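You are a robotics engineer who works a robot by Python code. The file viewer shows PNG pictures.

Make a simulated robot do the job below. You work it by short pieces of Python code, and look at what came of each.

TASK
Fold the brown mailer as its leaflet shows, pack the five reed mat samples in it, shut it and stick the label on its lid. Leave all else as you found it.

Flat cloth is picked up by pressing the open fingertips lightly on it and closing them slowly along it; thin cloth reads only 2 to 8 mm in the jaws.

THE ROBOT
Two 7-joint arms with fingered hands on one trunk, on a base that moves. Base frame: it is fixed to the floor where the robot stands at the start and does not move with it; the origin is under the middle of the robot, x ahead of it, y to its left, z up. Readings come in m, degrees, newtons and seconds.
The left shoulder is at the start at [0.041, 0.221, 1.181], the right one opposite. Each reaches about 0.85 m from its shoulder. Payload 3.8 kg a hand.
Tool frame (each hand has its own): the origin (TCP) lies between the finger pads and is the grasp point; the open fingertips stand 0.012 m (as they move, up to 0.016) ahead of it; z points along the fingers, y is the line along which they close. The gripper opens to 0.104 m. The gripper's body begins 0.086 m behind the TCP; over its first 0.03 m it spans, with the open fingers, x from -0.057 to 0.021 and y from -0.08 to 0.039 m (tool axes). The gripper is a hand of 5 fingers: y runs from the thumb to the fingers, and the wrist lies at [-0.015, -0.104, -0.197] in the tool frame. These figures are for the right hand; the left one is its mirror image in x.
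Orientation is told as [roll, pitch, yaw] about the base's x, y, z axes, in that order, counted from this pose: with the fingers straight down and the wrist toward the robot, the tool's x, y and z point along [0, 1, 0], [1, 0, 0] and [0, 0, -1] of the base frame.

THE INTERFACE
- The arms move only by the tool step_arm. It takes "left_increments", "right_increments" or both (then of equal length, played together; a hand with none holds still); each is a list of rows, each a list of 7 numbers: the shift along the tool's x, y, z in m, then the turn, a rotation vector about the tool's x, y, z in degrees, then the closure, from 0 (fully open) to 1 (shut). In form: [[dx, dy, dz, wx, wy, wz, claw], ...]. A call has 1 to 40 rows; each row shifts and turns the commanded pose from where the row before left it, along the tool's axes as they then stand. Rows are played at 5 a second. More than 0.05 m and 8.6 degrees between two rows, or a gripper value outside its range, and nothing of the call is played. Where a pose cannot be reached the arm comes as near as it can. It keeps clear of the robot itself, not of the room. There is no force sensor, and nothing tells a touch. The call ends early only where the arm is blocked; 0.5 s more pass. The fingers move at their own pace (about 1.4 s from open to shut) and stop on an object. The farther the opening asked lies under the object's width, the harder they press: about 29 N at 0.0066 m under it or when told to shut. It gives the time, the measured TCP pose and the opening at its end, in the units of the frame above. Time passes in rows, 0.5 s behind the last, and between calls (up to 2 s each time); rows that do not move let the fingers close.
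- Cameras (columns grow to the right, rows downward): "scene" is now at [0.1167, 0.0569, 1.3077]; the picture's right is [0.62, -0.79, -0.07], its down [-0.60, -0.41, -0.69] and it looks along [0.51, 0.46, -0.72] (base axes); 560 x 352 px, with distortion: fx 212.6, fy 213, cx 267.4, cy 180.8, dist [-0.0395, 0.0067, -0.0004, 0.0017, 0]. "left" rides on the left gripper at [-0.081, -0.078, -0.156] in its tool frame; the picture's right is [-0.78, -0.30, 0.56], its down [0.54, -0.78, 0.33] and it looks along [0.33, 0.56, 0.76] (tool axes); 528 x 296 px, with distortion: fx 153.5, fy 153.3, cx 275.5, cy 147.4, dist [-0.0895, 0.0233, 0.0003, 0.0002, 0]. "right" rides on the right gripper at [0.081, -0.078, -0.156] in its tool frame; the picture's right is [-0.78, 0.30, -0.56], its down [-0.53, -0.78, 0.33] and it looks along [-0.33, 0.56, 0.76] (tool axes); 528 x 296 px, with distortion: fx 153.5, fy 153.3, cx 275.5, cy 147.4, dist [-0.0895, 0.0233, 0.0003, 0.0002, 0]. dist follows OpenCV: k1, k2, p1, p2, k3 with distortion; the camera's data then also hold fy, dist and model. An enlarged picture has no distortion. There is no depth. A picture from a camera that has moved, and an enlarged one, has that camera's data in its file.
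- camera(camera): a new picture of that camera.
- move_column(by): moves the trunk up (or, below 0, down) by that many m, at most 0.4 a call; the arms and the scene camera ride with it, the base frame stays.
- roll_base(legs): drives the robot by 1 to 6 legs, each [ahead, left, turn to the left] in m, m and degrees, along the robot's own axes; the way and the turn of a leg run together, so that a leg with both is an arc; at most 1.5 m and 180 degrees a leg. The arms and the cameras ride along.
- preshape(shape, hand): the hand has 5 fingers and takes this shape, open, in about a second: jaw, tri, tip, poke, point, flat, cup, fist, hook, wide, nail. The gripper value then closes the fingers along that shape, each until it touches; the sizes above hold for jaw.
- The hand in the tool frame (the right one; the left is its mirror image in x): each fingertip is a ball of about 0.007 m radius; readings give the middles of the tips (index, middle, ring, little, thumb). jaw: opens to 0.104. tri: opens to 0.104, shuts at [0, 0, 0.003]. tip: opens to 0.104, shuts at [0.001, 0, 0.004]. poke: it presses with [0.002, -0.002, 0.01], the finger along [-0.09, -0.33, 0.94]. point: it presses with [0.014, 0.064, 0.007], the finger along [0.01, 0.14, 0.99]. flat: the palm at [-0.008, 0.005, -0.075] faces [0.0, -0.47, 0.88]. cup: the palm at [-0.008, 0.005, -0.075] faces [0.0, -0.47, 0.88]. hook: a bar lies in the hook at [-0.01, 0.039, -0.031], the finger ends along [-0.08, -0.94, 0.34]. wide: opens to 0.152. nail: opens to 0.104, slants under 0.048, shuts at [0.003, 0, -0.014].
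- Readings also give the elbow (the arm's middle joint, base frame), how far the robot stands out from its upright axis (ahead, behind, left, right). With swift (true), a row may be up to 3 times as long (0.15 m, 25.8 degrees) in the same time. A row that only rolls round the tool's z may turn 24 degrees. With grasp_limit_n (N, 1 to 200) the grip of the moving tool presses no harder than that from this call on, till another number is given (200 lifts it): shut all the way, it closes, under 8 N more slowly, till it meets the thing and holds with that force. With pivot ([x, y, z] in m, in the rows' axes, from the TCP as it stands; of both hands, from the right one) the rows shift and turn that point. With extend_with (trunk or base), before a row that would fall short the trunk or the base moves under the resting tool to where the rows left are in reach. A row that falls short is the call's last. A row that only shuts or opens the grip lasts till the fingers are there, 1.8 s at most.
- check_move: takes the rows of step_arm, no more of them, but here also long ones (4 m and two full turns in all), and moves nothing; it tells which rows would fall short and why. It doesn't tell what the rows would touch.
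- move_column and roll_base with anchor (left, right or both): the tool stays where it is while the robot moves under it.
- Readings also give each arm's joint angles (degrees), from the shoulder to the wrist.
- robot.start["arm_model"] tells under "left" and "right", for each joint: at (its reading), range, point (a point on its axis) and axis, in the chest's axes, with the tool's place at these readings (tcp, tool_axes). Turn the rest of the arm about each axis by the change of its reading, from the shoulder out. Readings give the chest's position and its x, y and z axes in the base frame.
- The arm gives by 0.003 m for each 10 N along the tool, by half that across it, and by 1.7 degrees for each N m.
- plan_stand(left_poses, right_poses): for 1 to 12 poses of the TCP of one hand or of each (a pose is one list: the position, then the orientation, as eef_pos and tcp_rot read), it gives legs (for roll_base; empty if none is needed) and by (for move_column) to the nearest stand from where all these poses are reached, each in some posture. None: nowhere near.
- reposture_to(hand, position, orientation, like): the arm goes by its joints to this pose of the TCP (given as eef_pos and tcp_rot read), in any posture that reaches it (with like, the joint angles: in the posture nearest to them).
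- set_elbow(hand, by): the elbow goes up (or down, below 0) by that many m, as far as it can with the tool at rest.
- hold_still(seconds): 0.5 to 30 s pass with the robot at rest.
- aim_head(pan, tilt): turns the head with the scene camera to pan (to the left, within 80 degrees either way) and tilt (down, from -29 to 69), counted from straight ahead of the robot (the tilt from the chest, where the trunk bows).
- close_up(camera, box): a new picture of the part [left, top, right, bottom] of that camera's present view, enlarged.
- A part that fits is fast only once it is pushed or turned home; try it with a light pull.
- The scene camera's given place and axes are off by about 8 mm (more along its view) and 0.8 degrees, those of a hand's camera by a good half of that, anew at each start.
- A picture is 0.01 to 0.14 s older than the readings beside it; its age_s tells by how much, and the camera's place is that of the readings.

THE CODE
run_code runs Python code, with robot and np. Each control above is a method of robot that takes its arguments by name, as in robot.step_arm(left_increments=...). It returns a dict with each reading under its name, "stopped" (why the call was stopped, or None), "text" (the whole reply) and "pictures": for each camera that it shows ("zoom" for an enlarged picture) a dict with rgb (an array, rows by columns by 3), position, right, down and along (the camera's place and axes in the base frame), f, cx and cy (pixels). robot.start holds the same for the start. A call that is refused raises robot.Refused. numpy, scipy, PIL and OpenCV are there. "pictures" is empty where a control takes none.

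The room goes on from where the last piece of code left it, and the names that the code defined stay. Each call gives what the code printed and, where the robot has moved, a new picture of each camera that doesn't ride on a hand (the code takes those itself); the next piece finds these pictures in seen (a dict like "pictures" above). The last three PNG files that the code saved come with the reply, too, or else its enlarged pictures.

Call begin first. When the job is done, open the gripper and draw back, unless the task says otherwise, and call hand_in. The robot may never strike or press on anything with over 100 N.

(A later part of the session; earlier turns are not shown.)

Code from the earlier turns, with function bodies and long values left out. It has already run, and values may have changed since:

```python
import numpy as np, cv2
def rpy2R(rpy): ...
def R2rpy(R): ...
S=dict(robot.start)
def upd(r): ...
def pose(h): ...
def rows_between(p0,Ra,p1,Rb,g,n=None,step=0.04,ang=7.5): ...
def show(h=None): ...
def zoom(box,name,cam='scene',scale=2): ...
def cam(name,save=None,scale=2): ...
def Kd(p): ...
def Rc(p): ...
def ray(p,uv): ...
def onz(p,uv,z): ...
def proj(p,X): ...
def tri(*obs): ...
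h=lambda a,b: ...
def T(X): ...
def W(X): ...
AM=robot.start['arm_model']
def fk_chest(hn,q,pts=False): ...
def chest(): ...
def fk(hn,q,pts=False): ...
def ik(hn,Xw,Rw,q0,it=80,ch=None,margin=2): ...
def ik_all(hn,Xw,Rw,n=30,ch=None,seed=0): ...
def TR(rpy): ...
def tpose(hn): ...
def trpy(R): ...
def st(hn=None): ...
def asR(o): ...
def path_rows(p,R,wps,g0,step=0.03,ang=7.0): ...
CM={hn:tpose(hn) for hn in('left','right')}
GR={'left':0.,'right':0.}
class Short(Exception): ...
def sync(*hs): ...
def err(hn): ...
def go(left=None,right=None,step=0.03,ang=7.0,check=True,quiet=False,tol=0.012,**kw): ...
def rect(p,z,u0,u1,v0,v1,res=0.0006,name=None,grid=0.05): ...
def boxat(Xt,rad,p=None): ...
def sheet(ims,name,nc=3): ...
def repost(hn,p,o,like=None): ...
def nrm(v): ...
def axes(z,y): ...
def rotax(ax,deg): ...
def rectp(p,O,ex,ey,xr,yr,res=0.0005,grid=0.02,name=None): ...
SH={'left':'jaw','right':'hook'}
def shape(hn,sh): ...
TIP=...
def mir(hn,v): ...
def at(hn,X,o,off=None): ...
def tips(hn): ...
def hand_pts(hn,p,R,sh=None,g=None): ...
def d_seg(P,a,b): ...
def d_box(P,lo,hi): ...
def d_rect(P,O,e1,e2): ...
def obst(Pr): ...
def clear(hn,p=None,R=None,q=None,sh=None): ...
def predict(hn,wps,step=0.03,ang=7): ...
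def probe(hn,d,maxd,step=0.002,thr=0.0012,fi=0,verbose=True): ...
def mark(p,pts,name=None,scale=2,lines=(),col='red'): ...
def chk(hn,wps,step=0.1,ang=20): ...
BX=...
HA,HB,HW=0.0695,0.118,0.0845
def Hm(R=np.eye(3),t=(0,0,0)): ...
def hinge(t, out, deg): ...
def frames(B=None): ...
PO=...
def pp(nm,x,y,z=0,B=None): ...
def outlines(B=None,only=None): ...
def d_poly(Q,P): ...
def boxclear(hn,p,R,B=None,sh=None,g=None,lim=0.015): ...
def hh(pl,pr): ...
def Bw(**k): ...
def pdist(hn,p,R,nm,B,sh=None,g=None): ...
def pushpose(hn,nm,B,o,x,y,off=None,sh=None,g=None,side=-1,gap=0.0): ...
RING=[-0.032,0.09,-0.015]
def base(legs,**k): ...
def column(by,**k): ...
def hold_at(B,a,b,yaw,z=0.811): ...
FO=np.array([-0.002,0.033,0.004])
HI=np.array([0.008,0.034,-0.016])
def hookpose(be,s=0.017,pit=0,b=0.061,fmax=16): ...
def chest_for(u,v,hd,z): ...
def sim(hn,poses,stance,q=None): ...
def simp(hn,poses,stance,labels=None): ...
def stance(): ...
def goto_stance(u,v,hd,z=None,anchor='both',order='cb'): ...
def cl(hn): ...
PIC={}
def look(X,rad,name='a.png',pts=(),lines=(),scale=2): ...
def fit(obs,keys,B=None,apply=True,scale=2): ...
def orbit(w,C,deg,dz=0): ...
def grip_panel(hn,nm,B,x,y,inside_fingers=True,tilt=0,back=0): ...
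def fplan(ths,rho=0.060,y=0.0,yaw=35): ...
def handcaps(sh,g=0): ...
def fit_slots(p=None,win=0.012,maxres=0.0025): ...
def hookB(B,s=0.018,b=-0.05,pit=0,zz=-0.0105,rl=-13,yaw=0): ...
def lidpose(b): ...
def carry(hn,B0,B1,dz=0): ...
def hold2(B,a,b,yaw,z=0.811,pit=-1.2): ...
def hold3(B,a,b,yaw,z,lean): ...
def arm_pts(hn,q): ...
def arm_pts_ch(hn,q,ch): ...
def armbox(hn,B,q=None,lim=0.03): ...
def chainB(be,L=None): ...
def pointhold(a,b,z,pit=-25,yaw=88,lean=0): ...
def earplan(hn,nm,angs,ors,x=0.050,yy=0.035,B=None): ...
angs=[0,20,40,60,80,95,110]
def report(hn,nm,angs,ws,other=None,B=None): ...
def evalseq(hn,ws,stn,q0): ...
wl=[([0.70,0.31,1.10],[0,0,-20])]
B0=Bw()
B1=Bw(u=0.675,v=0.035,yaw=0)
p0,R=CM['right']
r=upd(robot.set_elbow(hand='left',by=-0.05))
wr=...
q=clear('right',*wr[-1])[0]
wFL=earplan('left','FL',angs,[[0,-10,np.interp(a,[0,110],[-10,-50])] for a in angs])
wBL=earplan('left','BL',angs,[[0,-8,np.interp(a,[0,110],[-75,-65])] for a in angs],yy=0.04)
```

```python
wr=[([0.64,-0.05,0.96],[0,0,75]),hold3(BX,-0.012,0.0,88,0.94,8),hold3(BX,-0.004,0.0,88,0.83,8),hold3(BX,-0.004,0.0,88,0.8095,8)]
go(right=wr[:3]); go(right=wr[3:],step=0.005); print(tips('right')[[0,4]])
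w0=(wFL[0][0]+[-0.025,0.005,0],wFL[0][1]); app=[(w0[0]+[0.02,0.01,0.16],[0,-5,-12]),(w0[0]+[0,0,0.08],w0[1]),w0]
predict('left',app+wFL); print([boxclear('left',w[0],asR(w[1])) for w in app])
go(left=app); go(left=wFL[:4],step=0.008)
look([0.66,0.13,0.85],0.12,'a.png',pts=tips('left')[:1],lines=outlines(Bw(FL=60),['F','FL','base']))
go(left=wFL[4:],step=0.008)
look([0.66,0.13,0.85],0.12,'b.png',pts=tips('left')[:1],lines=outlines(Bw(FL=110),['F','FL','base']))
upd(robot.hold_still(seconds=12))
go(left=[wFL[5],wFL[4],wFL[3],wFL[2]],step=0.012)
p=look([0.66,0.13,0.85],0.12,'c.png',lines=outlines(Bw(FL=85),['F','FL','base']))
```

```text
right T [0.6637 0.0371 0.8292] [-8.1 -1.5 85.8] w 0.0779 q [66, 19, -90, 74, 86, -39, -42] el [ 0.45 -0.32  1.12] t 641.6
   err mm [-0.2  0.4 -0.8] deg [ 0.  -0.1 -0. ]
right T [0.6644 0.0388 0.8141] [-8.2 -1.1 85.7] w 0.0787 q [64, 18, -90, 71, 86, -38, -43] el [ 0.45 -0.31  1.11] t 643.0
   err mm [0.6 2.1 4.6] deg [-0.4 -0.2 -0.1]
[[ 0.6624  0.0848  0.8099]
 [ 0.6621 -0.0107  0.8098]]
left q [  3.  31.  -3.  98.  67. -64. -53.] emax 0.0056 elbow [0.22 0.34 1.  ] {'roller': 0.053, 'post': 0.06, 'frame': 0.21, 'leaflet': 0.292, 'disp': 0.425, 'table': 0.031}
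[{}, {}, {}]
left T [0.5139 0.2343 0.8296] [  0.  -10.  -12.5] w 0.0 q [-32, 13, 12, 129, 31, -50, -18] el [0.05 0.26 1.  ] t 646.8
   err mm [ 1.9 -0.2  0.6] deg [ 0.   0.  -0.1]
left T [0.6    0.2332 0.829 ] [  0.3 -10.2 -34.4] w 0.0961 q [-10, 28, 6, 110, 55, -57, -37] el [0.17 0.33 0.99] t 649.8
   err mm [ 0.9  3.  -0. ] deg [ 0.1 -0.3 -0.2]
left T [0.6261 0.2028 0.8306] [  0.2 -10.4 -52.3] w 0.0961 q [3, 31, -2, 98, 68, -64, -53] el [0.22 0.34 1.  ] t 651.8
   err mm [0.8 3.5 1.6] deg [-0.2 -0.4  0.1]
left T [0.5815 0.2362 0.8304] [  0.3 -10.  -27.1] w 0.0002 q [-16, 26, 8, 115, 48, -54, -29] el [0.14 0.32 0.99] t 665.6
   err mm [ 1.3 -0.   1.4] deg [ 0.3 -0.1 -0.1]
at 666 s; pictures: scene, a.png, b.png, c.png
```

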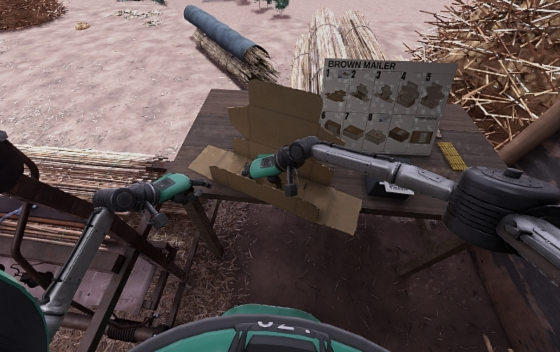

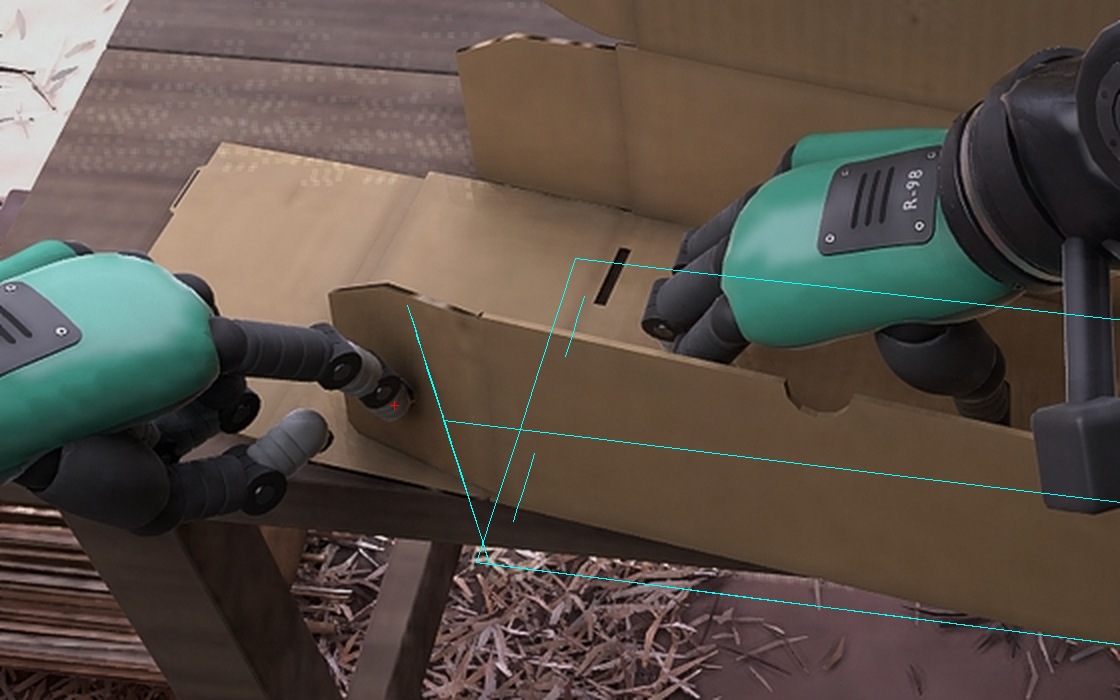

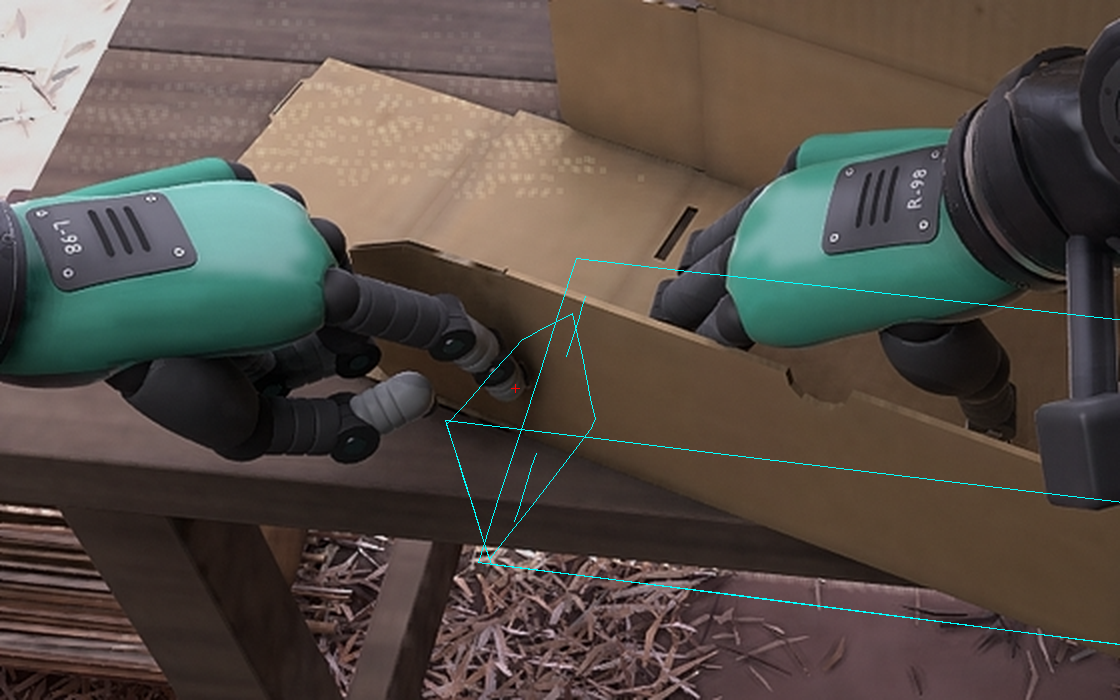

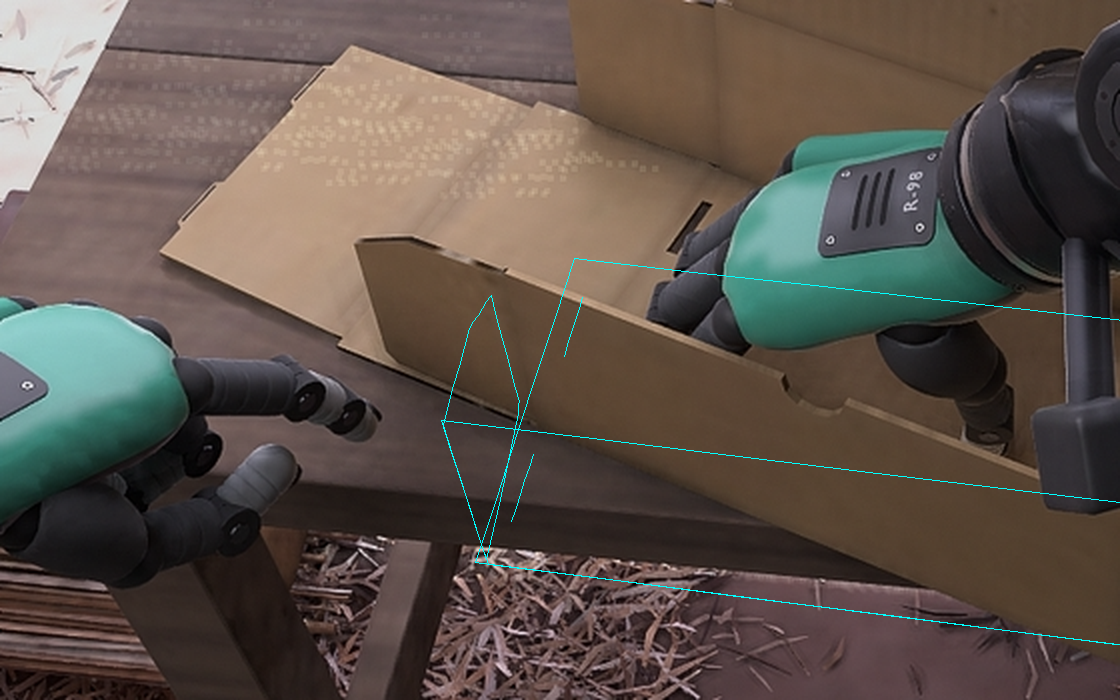

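```python
pa,pc=PIC['a.png'],PIC['c.png']
oa=[(pa,'base',0.0368,0.11,612,277),(pa,'SL',0.0825,-0.0705,428,172),(pa,'SL3',0.082,-0.064,221,143),(pa,'F',HW,-0.1134,481,313),(pa,'F',0,-0.1134,491,500),(pa,'FL',0.0654,0.066,329,291),(pa,'FL',0.04,0.080,385,282),(pa,'F',HW,-0.012,786,378),(pa,'B',HW,0.1134,617,42),(pa,'BL',0.0654,-0.066,457,51)]
Ba=fit(oa,['u','v','yaw','F','FL','B'],Bw(yaw=-10,F=105),apply=False)
oc=[(pc,'SL',0.0825,-0.0705,535,101),(pc,'SL3',0.082,-0.064,352,46),(pc,'SL3',0.082,0.064,160,256),(pc,'SL',0.0825,0.0705,336,346),(pc,'F',HW,-0.1134,505,268),(pc,'FL',0.0654,0.066,356,240),(pc,'FL',0.04,0.080,412,236),(pc,'F',HW,-0.012,784,373),(pc,'B',HW,0.1134,716,0)]
Bc=fit(oc,['u','v','yaw','F','FL','B'],Bw(yaw=-20,F=105))
mark(pa,[],'a.png',2,outlines(Ba)); print(err('right'),tips('right'),S['right_fingertips'])
p=look([0.68,0.03,0.86],0.22,'b.png',lines=outlines())
```

```text
{'u': 0.6792, 'v': 0.0326, 'yaw': -9.1976, 'F': 104.0456, 'FL': 13.2711, 'B': 83.1287} rms px 2.4
{'u': 0.6918, 'v': 0.0176, 'yaw': -19.2429, 'F': 91.7993, 'FL': 1.6576, 'B': 85.0403} rms px 1.9
(array([0.0027, 0.0005, 0.0045]), array([-0.1813, -0.1892, -0.2202])) [[ 0.6661  0.084   0.8098]
 [ 0.6811  0.0813  0.8127]
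 [ 0.6987  0.0814  0.8185]
 [ 0.7109  0.0801  0.8357]
 [ 0.666  -0.0138  0.8117]] [[0.0048, 0.0465, 0.0046], [-0.0107, 0.045, 0.0039], [-0.0289, 0.0466, 0.0007], [-0.0434, 0.0466, -0.0146], [-0.0032, -0.0509, 0.0016]]
at 666 s; pictures: a.png, b.png
```

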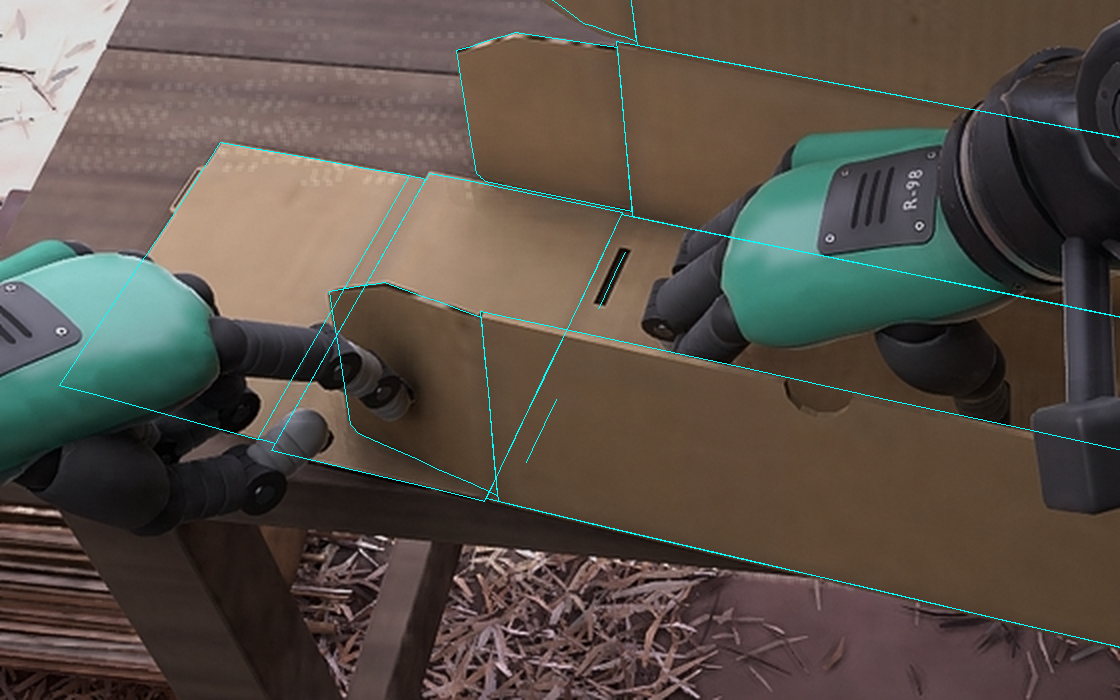

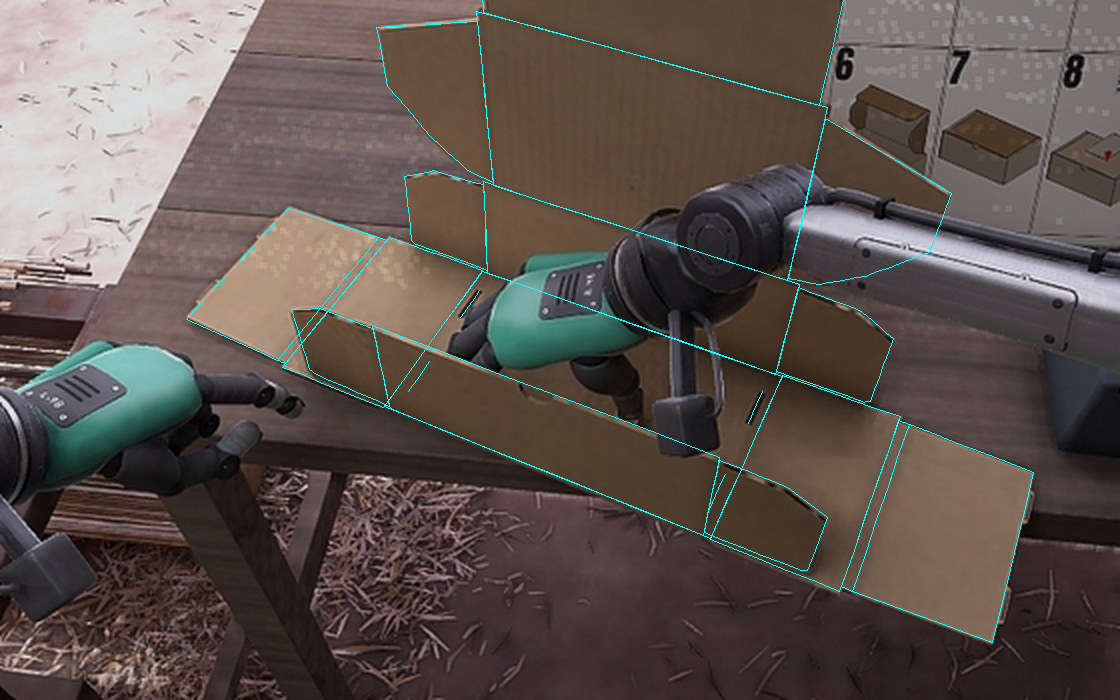

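```python
import inspect
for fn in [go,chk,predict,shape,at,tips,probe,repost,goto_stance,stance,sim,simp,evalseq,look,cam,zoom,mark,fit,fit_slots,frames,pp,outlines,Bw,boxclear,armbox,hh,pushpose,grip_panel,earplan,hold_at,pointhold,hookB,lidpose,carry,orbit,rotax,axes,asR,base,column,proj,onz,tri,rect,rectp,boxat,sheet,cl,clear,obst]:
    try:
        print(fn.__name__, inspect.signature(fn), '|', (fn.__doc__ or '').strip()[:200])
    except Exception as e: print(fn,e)
print(BX)
print(TIP); print(RING); print(HI,FO)
st()
```

```text
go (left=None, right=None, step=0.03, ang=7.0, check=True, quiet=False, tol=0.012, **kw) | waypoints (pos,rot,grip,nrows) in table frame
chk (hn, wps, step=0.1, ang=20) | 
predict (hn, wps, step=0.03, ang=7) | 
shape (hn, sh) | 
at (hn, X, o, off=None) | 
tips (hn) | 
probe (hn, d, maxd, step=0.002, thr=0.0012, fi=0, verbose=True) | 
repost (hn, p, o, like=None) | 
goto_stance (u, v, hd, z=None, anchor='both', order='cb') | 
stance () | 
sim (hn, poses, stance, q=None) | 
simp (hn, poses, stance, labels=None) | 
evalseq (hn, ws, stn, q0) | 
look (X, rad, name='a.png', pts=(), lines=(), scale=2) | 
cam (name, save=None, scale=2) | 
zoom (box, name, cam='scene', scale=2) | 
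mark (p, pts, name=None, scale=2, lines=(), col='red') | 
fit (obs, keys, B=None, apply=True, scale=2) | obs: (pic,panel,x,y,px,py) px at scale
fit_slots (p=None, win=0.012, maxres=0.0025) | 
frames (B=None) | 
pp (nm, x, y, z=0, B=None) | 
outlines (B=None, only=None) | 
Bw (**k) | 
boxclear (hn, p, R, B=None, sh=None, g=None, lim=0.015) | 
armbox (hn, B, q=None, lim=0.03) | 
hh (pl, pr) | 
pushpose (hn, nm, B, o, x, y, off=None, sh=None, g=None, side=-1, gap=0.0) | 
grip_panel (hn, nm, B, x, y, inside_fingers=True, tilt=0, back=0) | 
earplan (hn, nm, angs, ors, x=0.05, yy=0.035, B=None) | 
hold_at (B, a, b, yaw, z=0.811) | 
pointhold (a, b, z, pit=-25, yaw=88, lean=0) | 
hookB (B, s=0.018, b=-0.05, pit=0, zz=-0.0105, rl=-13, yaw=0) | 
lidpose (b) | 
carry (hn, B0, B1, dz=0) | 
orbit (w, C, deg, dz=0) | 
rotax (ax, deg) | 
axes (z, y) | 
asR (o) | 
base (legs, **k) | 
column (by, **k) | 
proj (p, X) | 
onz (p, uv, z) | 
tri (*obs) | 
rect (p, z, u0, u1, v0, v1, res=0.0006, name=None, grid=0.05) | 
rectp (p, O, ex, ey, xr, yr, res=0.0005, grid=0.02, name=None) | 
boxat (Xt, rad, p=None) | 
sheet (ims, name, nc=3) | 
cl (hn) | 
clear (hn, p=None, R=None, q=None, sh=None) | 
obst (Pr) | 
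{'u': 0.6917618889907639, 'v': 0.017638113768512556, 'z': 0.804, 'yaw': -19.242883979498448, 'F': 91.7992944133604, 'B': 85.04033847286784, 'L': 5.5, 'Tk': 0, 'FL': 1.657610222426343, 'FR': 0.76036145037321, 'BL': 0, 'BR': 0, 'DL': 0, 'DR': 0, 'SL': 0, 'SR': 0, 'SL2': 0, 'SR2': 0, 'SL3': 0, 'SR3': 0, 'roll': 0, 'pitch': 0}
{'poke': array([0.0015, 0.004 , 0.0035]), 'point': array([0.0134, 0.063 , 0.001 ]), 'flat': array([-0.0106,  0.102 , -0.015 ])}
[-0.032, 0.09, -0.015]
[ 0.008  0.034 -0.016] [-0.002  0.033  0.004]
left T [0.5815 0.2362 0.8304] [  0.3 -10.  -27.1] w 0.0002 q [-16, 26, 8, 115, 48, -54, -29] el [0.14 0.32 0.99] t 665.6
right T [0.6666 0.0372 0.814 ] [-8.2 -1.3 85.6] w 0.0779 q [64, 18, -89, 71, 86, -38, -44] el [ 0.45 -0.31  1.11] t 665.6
at 666 s; pictures: none, as the robot has not moved
```

```python
p=cam('scene','s.png',2)
look([0.72,0.02,0.84],0.33,'a.png',lines=outlines())
print(PO)
```

```text
{'base': [(-0.0695, -0.118), (0.0695, -0.118), (0.0695, 0.118), (-0.0695, 0.118)], 'F': [(0, -0.1134), (0.0845, -0.1134), (0.0845, 0.1134), (0, 0.1134)], 'L': [(0, -0.1056), (0.135, -0.1056), (0.135, 0.1056), (0, 0.1056)], 'Tk': [(0, -0.101), (0.063, -0.101), (0.074, -0.096), (0.078, -0.085), (0.078, 0.085), (0.074, 0.096), (0.063, 0.101), (0, 0.101)], 'FL': array([[0.    , 0.003 ],
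       [0.062 , 0.003 ],
       [0.0654, 0.006 ],
       [0.0654, 0.066 ],
       [0.04  , 0.08  ],
       [0.    , 0.082 ]]), 'BR': array([[0.    , 0.003 ],
       [0.062 , 0.003 ],
       [0.0654, 0.006 ],
       [0.0654, 0.066 ],
       [0.04  , 0.08  ],
       [0.    , 0.082 ]]), 'FR': array([[ 0.    , -0.003 ],
       [ 0.062 , -0.003 ],
       [ 0.0654, -0.006 ],
       [ 0.0654, -0.066 ],
       [ 0.04  , -0.08  ],
       [ 0.    , -0.082 ]]), 'BL': array([[ 0.    , -0.003 ],
       [ 0.062 , -0.003 ],
       [ 0.0654, -0.006 ],
       [ 0.0654, -0.066 ],
       [ 0.04  , -0.08  ],
       [ 0.    , -0.082 ]]), 'DR': array([[0.    , 0.002 ],
       [0.02  , 0.006 ],
       [0.045 , 0.025 ],
       [0.0745, 0.058 ],
       [0.0745, 0.103 ],
       [0.    , 0.128 ]]), 'DL': array([[ 0.    , -0.002 ],
       [ 0.02  , -0.006 ],
       [ 0.045 , -0.025 ],
       [ 0.0745, -0.058 ],
       [ 0.0745, -0.103 ],
       [ 0.    , -0.128 ]]), 'B': [(0, -0.1134), (0.0845, -0.1134), (0.0845, 0.1134), (0, 0.1134)], 'SL': [(0, -0.0705), (0.0825, -0.0705), (0.0825, 0.0705), (0, 0.0705)], 'SL2': [(0, -0.067), (0.007, -0.067), (0.007, 0.067), (0, 0.067)], 'SL3': [(0, -0.067), (0.082, -0.064), (0.082, 0.064), (0, 0.067)], 'SR': [(0, -0.0705), (0.0825, -0.0705), (0.0825, 0.0705), (0, 0.0705)], 'SR2': [(0, -0.067), (0.007, -0.067), (0.007, 0.067), (0, 0.067)], 'SR3': [(0, -0.067), (0.082, -0.064), (0.082, 0.064), (0, 0.067)]}
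at 666 s; pictures: s.png, a.png
```

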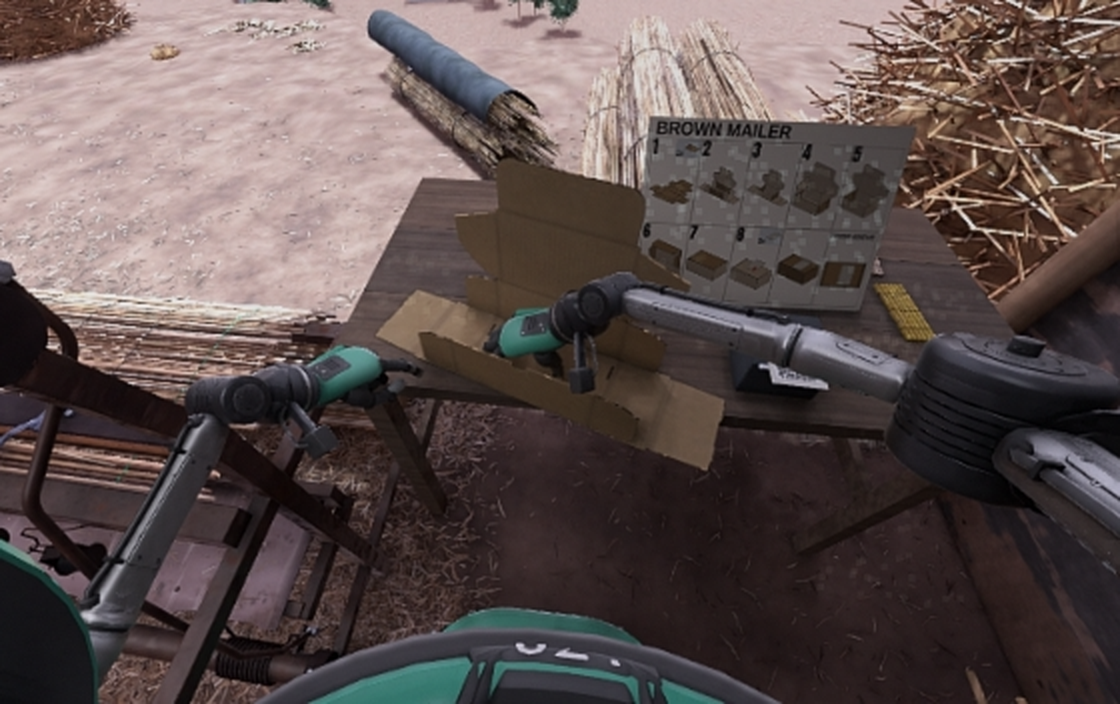

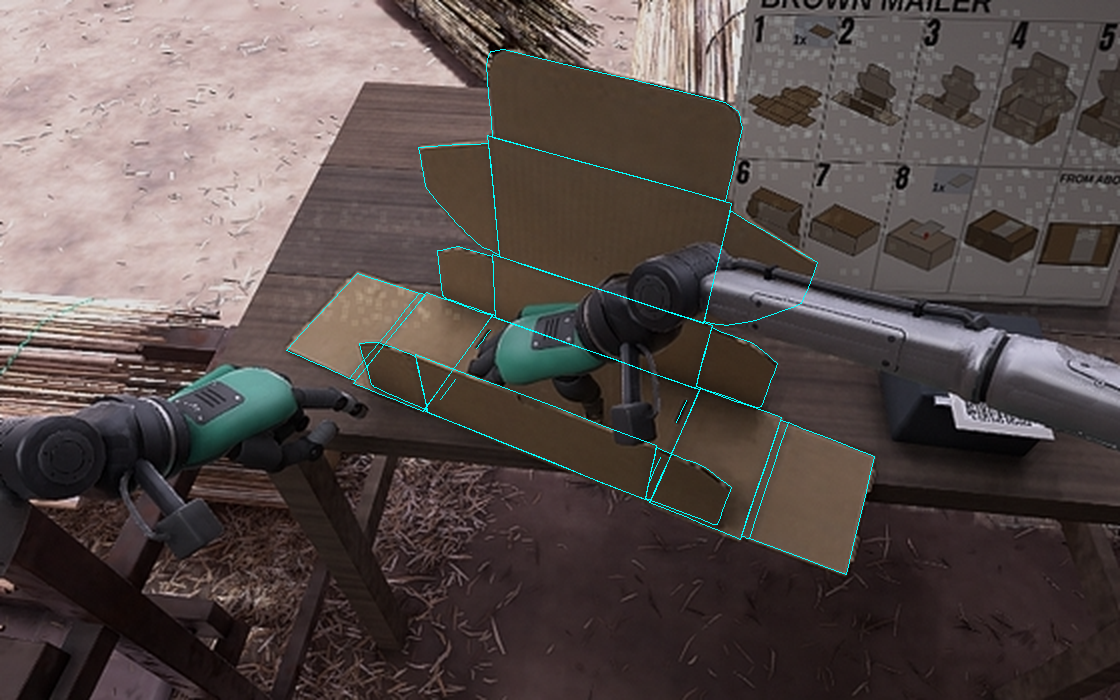

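```python
print(AM['left']['range']);print(AM['right']['range'])
p,R=CM['left']
go(left=[(p+[-0.03,0.0,0.05],R)])
shape('left','wide'); print(np.array(S['left_fingertips']), S['left_gripper opening'] if 'left_gripper opening' in S else [k for k in S])
look(tpose('left')[0],0.15,'a.png')
```

```text
[[-66.0, 170.0], [-23.0, 147.0], [-147.0, 147.0], [2.0, 144.0], [-164.0, 164.0], [-115.0, 115.0], [-172.0, 172.0]]
[[-66.0, 170.0], [-23.0, 147.0], [-147.0, 147.0], [2.0, 144.0], [-164.0, 164.0], [-115.0, 115.0], [-172.0, 172.0]]
left T [0.5489 0.2374 0.8787] [  0.4  -9.8 -27.2] w 0.0002 q [-23, 27, 14, 127, 49, -60, -25] el [0.11 0.33 1.  ] t 667.2
   err mm [-1.4  1.1 -0.3] deg [ 0.4 -0.  -0.2]
[[-0.0066  0.0827 -0.0139]
 [ 0.0105  0.0763 -0.0087]
 [ 0.027   0.0793 -0.0142]
 [ 0.045   0.0692 -0.0277]
 [-0.0035 -0.082  -0.0114]] ['stopped', 'text', 'time_s', 'left_eef_pos', 'left_tcp_rot', 'left_grip_width', 'left_shape', 'left_fingertips', 'left_joint angles', 'left_elbow', 'right_eef_pos', 'right_tcp_rot', 'right_grip_width', 'right_shape', 'right_fingertips', 'right_joint angles', 'right_elbow', 'trunk travel left (down, up)', 'robot x, y, heading', 'stands out', 'chest position', 'chest axes', 'head pan, tilt', 'pictures', 'arm_model', "right joints allow a turn about the tool's z of", 'left hand out of reach, approached as far as the arm can', "left joints allow a turn about the tool's z of"]
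at 668 s; pictures: scene, a.png
```

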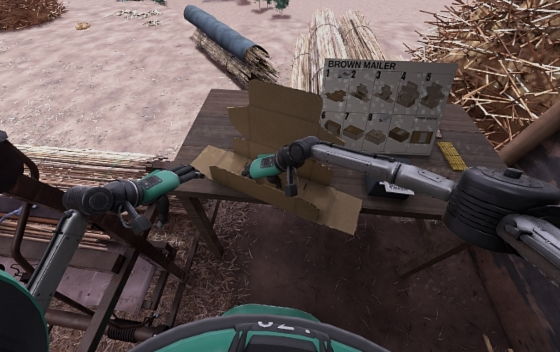

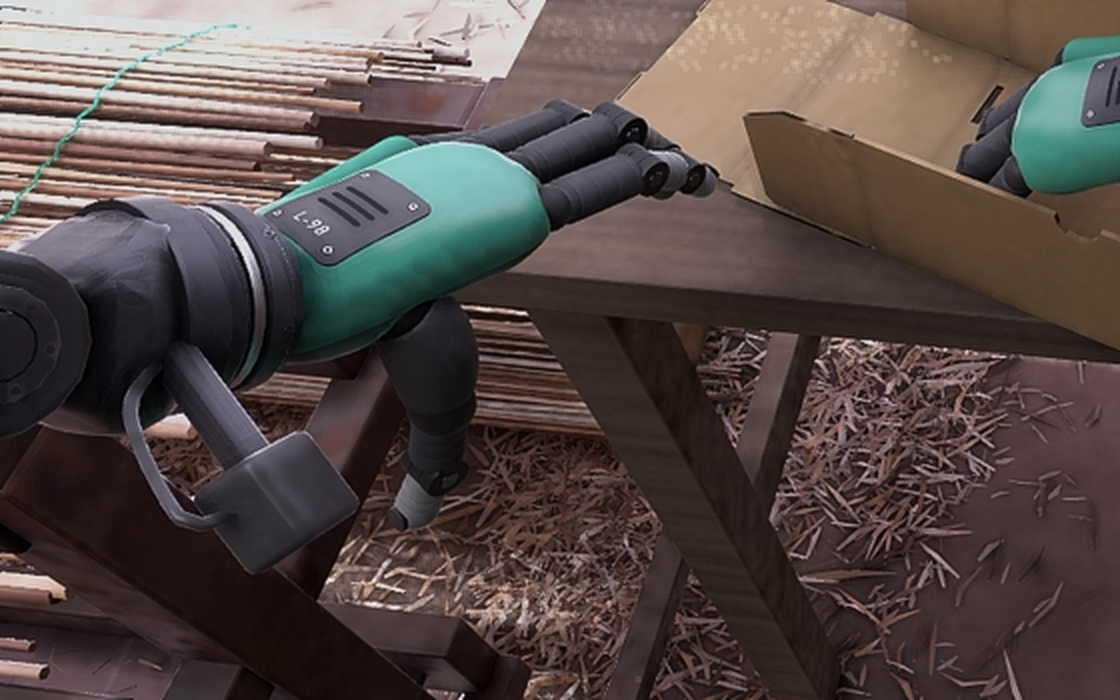

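```python
WT=np.array([[0.0066,0.0827,-0.0139],[-0.0105,0.0763,-0.0087],[-0.027,0.0793,-0.0142],[-0.045,0.0692,-0.0277],[0.0035,-0.082,-0.0114]])
for c in handcaps('wide',0): print([np.round(x,3).tolist() if not np.isscalar(x) else x for x in c])
def brace(hn,B,yaw,bt,at_=-0.0595,z=0.811,rl=0,pit=0):
    R=asR([rl,pit,yaw+B['yaw']]); X=pp('base',at_,bt,0,B); X[2]=z
    return at(hn,X,R,WT[4])
def tipab(hn,w,B=None,TT=WT):
    F=frames(B)['base']; return np.array([F[:3,:3].T@(w[0]+w[1]@mir(hn,t)-F[:3,3]) for t in TT]).round(4)
for yaw,bt in((43,-0.085),(46,-0.085),(-50,0.03),(-55,0.04)):
    w=brace('left',BX,yaw,bt); print(yaw,tipab('left',w).tolist(),boxclear('left',*w,sh='wide',g=0,lim=0.01)); simp('left',[w],stance())
```

```text
[[-0.015, -0.104, -0.197], [-0.015, -0.068, -0.148], 0.043]
[[0.081, -0.078, -0.156], [0.081, -0.09, -0.17], 0.027]
[[0.081, -0.085, -0.165], [0.0, -0.085, -0.175], 0.014]
[[0.008, -0.045, -0.122], [0.008, 0.028, -0.087], 0.015]
[[-0.017, -0.045, -0.122], [-0.017, 0.028, -0.087], 0.015]
[[-0.042, -0.045, -0.122], [-0.042, 0.028, -0.087], 0.015]
[[0.006, 0.033, -0.085], [0.006, 0.051, -0.04], 0.008]
[[0.006, 0.051, -0.04], [0.006, 0.058, -0.016], 0.008]
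[[0.006, 0.058, -0.016], [0.006, 0.059, 0.003], 0.008]
[[-0.011, 0.033, -0.085], [-0.011, 0.051, -0.04], 0.009]
[[-0.011, 0.051, -0.04], [-0.011, 0.058, -0.016], 0.009]
[[-0.011, 0.058, -0.016], [-0.011, 0.059, 0.003], 0.009]
[[-0.028, 0.033, -0.085], [-0.028, 0.051, -0.042], 0.009]
[[-0.028, 0.051, -0.042], [-0.028, 0.058, -0.019], 0.009]
[[-0.028, 0.058, -0.019], [-0.028, 0.059, -0.001], 0.009]
[[-0.044, 0.033, -0.085], [-0.044, 0.051, -0.049], 0.009]
[[-0.044, 0.051, -0.049], [-0.044, 0.058, -0.029], 0.009]
[[-0.044, 0.058, -0.029], [-0.044, 0.059, -0.014], 0.009]
[[0.0, -0.027, -0.1], [0.0, -0.038, -0.055], 0.01]
[[0.0, -0.038, -0.055], [0.0, -0.05, -0.02], 0.01]
[[0.0, -0.05, -0.02], [0.0, -0.059, 0.002], 0.01]
43 [[0.0631, 0.0251, 0.0095], [0.0467, 0.0332, 0.0043], [0.0377, 0.0473, 0.0098], [0.018, 0.0536, 0.0233], [-0.0595, -0.085, 0.007]] {'base': (-8, (28, 59, -1))}
   l 0 [14, -21, -16, 79, -42, -69, 46] e0.000 table 0.152
46 [[0.0571, 0.0313, 0.0095], [0.0404, 0.0386, 0.0043], [0.0306, 0.0522, 0.0098], [0.0106, 0.0575, 0.0233], [-0.0595, -0.085, 0.007]] {'base': (-8, (28, 59, -1))}
   l 0 [14, -21, -17, 79, -44, -71, 49] e0.000 table 0.151
-50 [[0.044, -0.0982, 0.0095], [0.053, -0.0823, 0.0043], [0.0675, -0.074, 0.0098], [0.0748, -0.0547, 0.0233], [-0.0595, 0.03, 0.007]] {'base': (-8, (28, 59, -1)), 'B': (-6, (44, 59, -14))}
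   l 0 [33, 10, -32, 72, 50, -66, -48] e0.000 table 0.144
-55 [[0.0324, -0.0967, 0.0095], [0.0428, -0.0816, 0.0043], [0.058, -0.0746, 0.0098], [0.067, -0.056, 0.0233], [-0.0595, 0.04, 0.007]] {'base': (-8, (28, 59, -1)), 'B': (1, (44, 59, -14))}
   l 0 [34, 11, -33, 71, 54, -68, -54] e0.000 roller 0.138
at 668 s; pictures: none, as the robot has not moved
```

```python
_hc3=handcaps
def handcaps(sh,g=0):
    if sh=='wide' and g<0.05:
        C=_hc3('jaw',0)[:6]
        for t,k in zip(WT[:4],(1,1,0.97,0.83)):
            x=t[0]; b=np.array([x,0.033,-0.085]); t=np.array(t)
            m1=b+np.array([0,0.036,0.026])*k; m2=np.array([x,t[1]+0.002,t[2]-0.02*k])
            C+=[(list(b),list(m1),0.009),(list(m1),list(m2),0.0085),(list(m2),list(t),0.007)]
        C+=[([0,-0.027,-0.1],[0,-0.052,-0.062],0.014),([0,-0.052,-0.062],[0.002,-0.072,-0.035],0.01),([0.002,-0.072,-0.035],list(WT[4]),0.008)]
        return C
    return _hc3(sh,g)
for sh in('point','poke','hook'):
    print(sh)
    for c in handcaps(sh,0)[6:]: print('  ',[np.round(x,3).tolist() if not np.isscalar(x) else x for x in c])
for yaw,bt in((43,-0.085),(46,-0.085),(-50,0.03),(-55,0.04)):
    w=brace('left',BX,yaw,bt); print(yaw,boxclear('left',*w,sh='wide',g=0,lim=0.012))
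```

```text
point
   [[0.012, 0.033, -0.085], [0.012, 0.048, -0.04], 0.008]
   [[0.012, 0.048, -0.04], [0.012, 0.057, -0.016], 0.008]
   [[0.012, 0.057, -0.016], [0.012, 0.063, 0.001], 0.008]
   [[0.016, -0.027, -0.1], [0.016, -0.012, -0.055], 0.012]
   [[0.016, -0.012, -0.055], [0.016, 0.017, -0.033], 0.012]
   [[0.016, 0.017, -0.033], [0.016, 0.032, -0.027], 0.012]
   [[-0.01, 0.033, -0.085], [-0.01, 0.02, -0.036], 0.009]
   [[-0.01, 0.02, -0.036], [-0.01, -0.005, -0.04], 0.009]
   [[-0.01, -0.005, -0.04], [-0.01, -0.01, -0.06], 0.009]
   [[-0.028, 0.033, -0.085], [-0.028, 0.02, -0.036], 0.009]
   [[-0.028, 0.02, -0.036], [-0.028, -0.005, -0.04], 0.009]
   [[-0.028, -0.005, -0.04], [-0.028, -0.01, -0.06], 0.009]
   [[-0.045, 0.033, -0.085], [-0.045, 0.02, -0.036], 0.009]
   [[-0.045, 0.02, -0.036], [-0.045, -0.005, -0.04], 0.009]
   [[-0.045, -0.005, -0.04], [-0.045, -0.01, -0.06], 0.009]
poke
   [[0.005, 0.033, -0.085], [0.005, 0.02, -0.037], 0.008]
   [[0.005, 0.02, -0.037], [0.005, 0.011, -0.013], 0.008]
   [[0.005, 0.011, -0.013], [0.005, 0.004, 0.003], 0.008]
   [[0.012, -0.027, -0.1], [0.012, -0.04, -0.055], 0.012]
   [[0.012, -0.04, -0.055], [0.012, -0.017, -0.03], 0.012]
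   [[0.012, -0.017, -0.03], [0.012, 0.0, -0.038], 0.012]
   [[-0.01, 0.033, -0.085], [-0.01, 0.036, -0.034], 0.009]
   [[-0.01, 0.036, -0.034], [-0.01, 0.006, -0.034], 0.009]
   [[-0.01, 0.006, -0.034], [-0.01, -0.005, -0.055], 0.009]
   [[-0.028, 0.033, -0.085], [-0.028, 0.036, -0.034], 0.009]
   [[-0.028, 0.036, -0.034], [-0.028, 0.006, -0.034], 0.009]
   [[-0.028, 0.006, -0.034], [-0.028, -0.005, -0.055], 0.009]
   [[-0.045, 0.033, -0.085], [-0.045, 0.036, -0.034], 0.009]
   [[-0.045, 0.036, -0.034], [-0.045, 0.006, -0.034], 0.009]
   [[-0.045, 0.006, -0.034], [-0.045, -0.005, -0.055], 0.009]
hook
   [[0.008, 0.033, -0.085], [0.008, 0.066, -0.045], 0.0075]
   [[0.008, 0.066, -0.045], [0.008, 0.053, -0.023], 0.0075]
   [[0.008, 0.053, -0.023], [0.008, 0.034, -0.016], 0.0075]
   [[-0.01, 0.033, -0.085], [-0.01, 0.071, -0.037], 0.0075]
   [[-0.01, 0.071, -0.037], [-0.01, 0.058, -0.015], 0.0075]
   [[-0.01, 0.058, -0.015], [-0.01, 0.039, -0.008], 0.0075]
   [[-0.028, 0.033, -0.085], [-0.028, 0.066, -0.044], 0.0075]
   [[-0.028, 0.066, -0.044], [-0.028, 0.053, -0.022], 0.0075]
   [[-0.028, 0.053, -0.022], [-0.028, 0.034, -0.015], 0.0075]
   [[-0.047, 0.033, -0.085], [-0.047, 0.056, -0.057], 0.0075]
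   [[-0.047, 0.056, -0.057], [-0.047, 0.043, -0.035], 0.0075]
   [[-0.047, 0.043, -0.035], [-0.047, 0.024, -0.028], 0.0075]
   [[0.015, -0.027, -0.1], [0.049, 0.05, -0.043], 0.01]
43 {'base': (-3, (11, 76, -9)), 'F': (2, (-3, -82, -11)), 'B': (-1, (-7, 85, -34))}
46 {'base': (-3, (11, 76, -9)), 'F': (2, (-3, -82, -11)), 'B': (5, (-7, 85, -34))}
-50 {'base': (-3, (10, 76, -9)), 'F': (2, (-4, -82, -11)), 'L': (12, (45, 48, -74)), 'B': (-8, (45, 67, -54))}
-55 {'base': (-3, (11, 76, -9)), 'F': (2, (-3, -82, -11)), 'B': (-4, (45, 71, -44))}
at 668 s; pictures: none, as the robot has not moved
```

```python
import itertools,time
EARSG={'FL':1,'BR':1,'FR':-1,'BL':-1}
def earpose(hn,nm,B,o,x,y,sh='point'):
    R=asR([o[0],o[1],o[2]+B['yaw']]); X=pp(nm,x,EARSG[nm]*y,-0.003-0.007,B)
    return at(hn,X,R,TIP[sh])
def earscore(hn,nm,B,w,sh='point'):
    H=hand_pts(hn,*w,sh,0); F=frames(B); tip=w[0]+w[1]@mir(hn,TIP[sh]); dt=np.linalg.norm(H[:,:3]-tip,axis=1); o={}
    for k,P in PO.items():
        Q=(H[:,:3]-F[k][:3,3])@F[k][:3,:3]; d=d_poly(Q,P)-H[:,3]-0.002
        if k==nm or k[0]=='S' or k=='base': d=(d+np.maximum(0,0.02-0.3*dt))[dt>0.015]
        o[k]=d.min()
    ob=obst(H); o['leaflet']=ob['leaflet']-0.01;o['disp']=ob['disp']-0.01
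    k=min(o,key=o.get); return o[k],k
t=time.time()
for nm,yaws in(('FR',range(0,100,15)),('BR',range(30,135,15))):
  for an in (0,30,60,90,112):
    C=Bw(**{nm:an}); res=[]
    for rl,pt,yw in itertools.product((-30,-15,0,15,30),(-45,-30,-15,0),yaws):
        w=earpose('right',nm,C,(rl,pt,yw),0.052,0.013); s,k=earscore('right',nm,C,w); res.append((round(float(s)*1000),k,rl,pt,yw))
    res.sort(reverse=True); print(nm,an,res[:8])
print(time.time()-t)
```

```text
FR 0 [(31, 'FR', -30, -45, 30), (30, 'FR', 0, -45, 0), (30, 'FR', -15, -45, 15), (30, 'FR', -15, -45, 0), (30, 'FR', -30, -45, 45), (30, 'FR', -30, -45, 15), (29, 'FR', 15, -45, 0), (29, 'FR', 0, -45, 15)]
FR 30 [(25, 'SR', 0, -30, 0), (25, 'FR', 15, -15, 0), (25, 'FR', -15, -15, 45), (25, 'FR', -30, -15, 45), (24, 'SR3', 15, -30, 0), (24, 'SR', -15, -30, 15), (24, 'SR', -30, -15, 60), (24, 'FR', 0, -15, 30)]
FR 60 [(23, 'SR', 0, -15, 30), (23, 'FR', -30, 0, 90), (22, 'SR', 0, -15, 75), (22, 'SR', 0, -15, 60), (22, 'SR', 0, -15, 45), (22, 'FR', 15, 0, 30), (22, 'FR', 15, 0, 15), (22, 'FR', 15, 0, 0)]
FR 90 [(22, 'SR', 0, -15, 75), (22, 'SR', 0, -15, 60), (22, 'FR', 15, 0, 60), (22, 'FR', 15, 0, 45), (22, 'FR', 15, 0, 30), (22, 'FR', 0, -15, 45), (20, 'SR', -15, -15, 90), (20, 'SR', -15, -15, 75)]
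FR 112 [(22, 'SR', 0, -15, 75), (22, 'FR', 15, 0, 60), (21, 'FR', 0, -15, 60), (20, 'SR', -15, -15, 90), (19, 'FR', 15, 0, 45), (19, 'FR', 0, 0, 90), (19, 'FR', -15, -15, 75), (17, 'disp', 0, -15, 90)]
BR 0 [(16, 'disp', 15, 0, 120), (12, 'disp', 15, 0, 105), (9, 'BR', 0, 0, 120), (9, 'BR', -30, -15, 45), (8, 'BR', -30, -15, 60), (7, 'BR', -15, -15, 30), (6, 'FR', -30, -15, 30), (6, 'BR', -15, -15, 45)]
BR 30 [(17, 'disp', 15, 0, 105), (17, 'DR', 15, 0, 120), (15, 'DR', 0, 0, 120), (13, 'BR', 0, 0, 105), (12, 'disp', 15, 0, 90), (12, 'BR', 15, 0, 45), (10, 'DR', -15, 0, 120), (10, 'BR', 15, -15, 30)]
BR 60 [(21, 'disp', 15, 0, 60), (20, 'disp', 15, 0, 75), (20, 'BR', 15, 0, 45), (19, 'BR', 0, -15, 60), (18, 'DR', 15, 0, 90), (18, 'BR', -30, -15, 90), (17, 'BR', 15, 0, 30), (17, 'BR', -15, -15, 75)]
BR 90 [(23, 'SR', -30, -15, 90), (23, 'BR', 0, -15, 60), (23, 'BR', -15, -15, 75), (22, 'BR', 15, 0, 60), (22, 'BR', 15, 0, 45), (20, 'BR', -30, 0, 90), (19, 'DR', -30, 0, 105), (19, 'BR', 0, 0, 60)]
BR 112 [(24, 'BR', -15, -15, 75), (23, 'SR', -30, -15, 90), (22, 'FR', 0, -15, 60), (22, 'BR', 15, 0, 45), (22, 'BR', -30, 0, 90), (20, 'DR', -15, 0, 75), (16, 'FR', 0, 0, 45), (16, 'DR', 0, -15, 75)]
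15.40415358543396
at 668 s; pictures: none, as the robot has not moved
```

```python
ANG=[0,15,30,45,60,75,90,102,112]
def interp_o(keys,an): 
    ks=sorted(keys); return [float(np.interp(an,ks,[keys[k][i] for k in ks])) for i in range(3)]
OFR={0:(0,-15,25),30:(0,-15,30),60:(0,-15,45),90:(0,-15,60),112:(0,-12,65)}
OBR={0:(12,0,115),30:(12,0,108),60:(0,-5,95),90:(-10,-10,85),112:(-10,-12,78)}
def earseq(hn,nm,OO,B=None,x=0.052,y=0.013,angs=ANG):
    B=B or BX; return [earpose(hn,nm,{**B,nm:an},interp_o(OO,an),x,y) for an in angs]
wFR=earseq('right','FR',OFR); wBR=earseq('right','BR',OBR)
bF=brace('left',BX,44,-0.08); bB=brace('left',BX,-53,0.045)
SH0=dict(SH); GR0=dict(GR); SH['right']='point';GR['right']=0
print('hh F',[round(hh(bF,w),3) for w in wFR]); print('hh B',[round(hh(bB,w),3) for w in wBR])
print([ (round(earscore('right','BR',Bw(BR=a),w)[0],3),earscore('right','BR',Bw(BR=a),w)[1]) for a,w in zip(ANG,wBR)])
SH.update(SH0);GR.update(GR0)
for stn in((0.17,-0.03,0,1.25),(0.17,-0.10,0,1.25),(0.2,-0.15,0,1.25),(0.2,-0.12,10,1.25)):
    print(stn); simp('left',[bF,bB],stn,['bF','bB']); simp('right',[wFR[0],wFR[4],wFR[-1],wBR[-1],wBR[4],wBR[0]],stn,['F0','F60','F112','B112','B60','B0'])
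```

```text
hh F [0.073, 0.072, 0.069, 0.065, 0.06, 0.054, 0.044, 0.034, 0.027]
hh B [0.072, 0.067, 0.06, 0.052, 0.043, 0.034, 0.023, 0.015, 0.008]
[(np.float64(0.017), 'BR'), (np.float64(0.019), 'BR'), (np.float64(0.02), 'DR'), (np.float64(0.019), 'DR'), (np.float64(0.017), 'DR'), (np.float64(0.012), 'DR'), (np.float64(0.016), 'DR'), (np.float64(0.017), 'DR'), (np.float64(0.017), 'DR')]
(0.17, -0.03, 0, 1.25)
   l bF [14, -21, -15, 80, -43, -70, 46] e0.000 table 0.151
   l bB [31, 7, -24, 71, 47, -72, -56] e0.000 table 0.143
   r F0 [6, 49, -62, 126, -27, -63, 77] e0.000 disp 0.272
   r F60 [20, 57, -63, 117, -6, -36, 62] e0.000 disp 0.175
   r F112 [50, 55, -86, 105, 33, -20, 29] e0.000 disp 0.104
   r B112 [68, 52, -103, 97, 50, -11, 8] e0.000 disp 0.078
   r B60 [97, 35, -143, 75, 2, 31, 73] e0.000 disp 0.060
   r B0 [80, 12, -144, 19, 0, 78, 74] e0.032 disp 0.076
(0.17, -0.1, 0, 1.25)
   l bF [11, -16, -10, 88, -36, -69, 38] e0.000 table 0.152
   l bB [29, 14, -20, 74, 52, -74, -61] e0.000 table 0.142
   r F0 [10, 35, -67, 120, -30, -70, 74] e0.000 disp 0.272
   r F60 [23, 45, -66, 115, -8, -45, 59] e0.000 disp 0.175
   r F112 [46, 44, -81, 103, 26, -29, 33] e0.000 disp 0.105
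   r B112 [59, 43, -92, 96, 39, -20, 15] e0.000 disp 0.080
   r B60 [72, 40, -100, 77, 120, -35, -64] e0.000 disp 0.061
   r B0 [72, 10, -94, 19, 129, -78, -94] e0.028 disp 0.072
(0.2, -0.15, 0, 1.25)
   l bF [4, -12, -7, 99, -31, -69, 32] e0.000 table 0.153
   l bB [22, 22, -18, 82, 58, -76, -62] e0.000 table 0.142
   r F0 [9, 27, -72, 117, -36, -75, 74] e0.000 disp 0.272
   r F60 [21, 38, -70, 115, -14, -52, 61] e0.000 disp 0.175
   r F112 [40, 38, -78, 105, 16, -36, 38] e0.000 disp 0.106
   r B112 [52, 39, -86, 99, 27, -29, 22] e0.000 disp 0.082
   r B60 [74, 38, -104, 85, 111, -28, -50] e0.000 disp 0.064
   r B0 [71, -1, -93, 6, 128, -80, -95] e0.004 disp 0.065
(0.2, -0.12, 10, 1.25)
   l bF [9, -18, -17, 88, -35, -67, 34] e0.000 table 0.152
   l bB [32, 9, -26, 71, 52, -76, -64] e0.000 table 0.141
   r F0 [3, 37, -68, 124, -38, -78, 82] e0.000 disp 0.273
   r F60 [13, 52, -64, 123, -20, -52, 72] e0.000 disp 0.178
   r F112 [32, 53, -72, 114, 9, -34, 48] e0.000 disp 0.110
   r B112 [44, 55, -80, 109, 19, -27, 31] e0.000 disp 0.085
   r B60 [75, 56, -108, 95, 113, -23, -52] e0.000 disp 0.063
   r B0 [72, 33, -97, 48, 131, -67, -84] e0.000 disp 0.063
at 668 s; pictures: none, as the robot has not moved
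```

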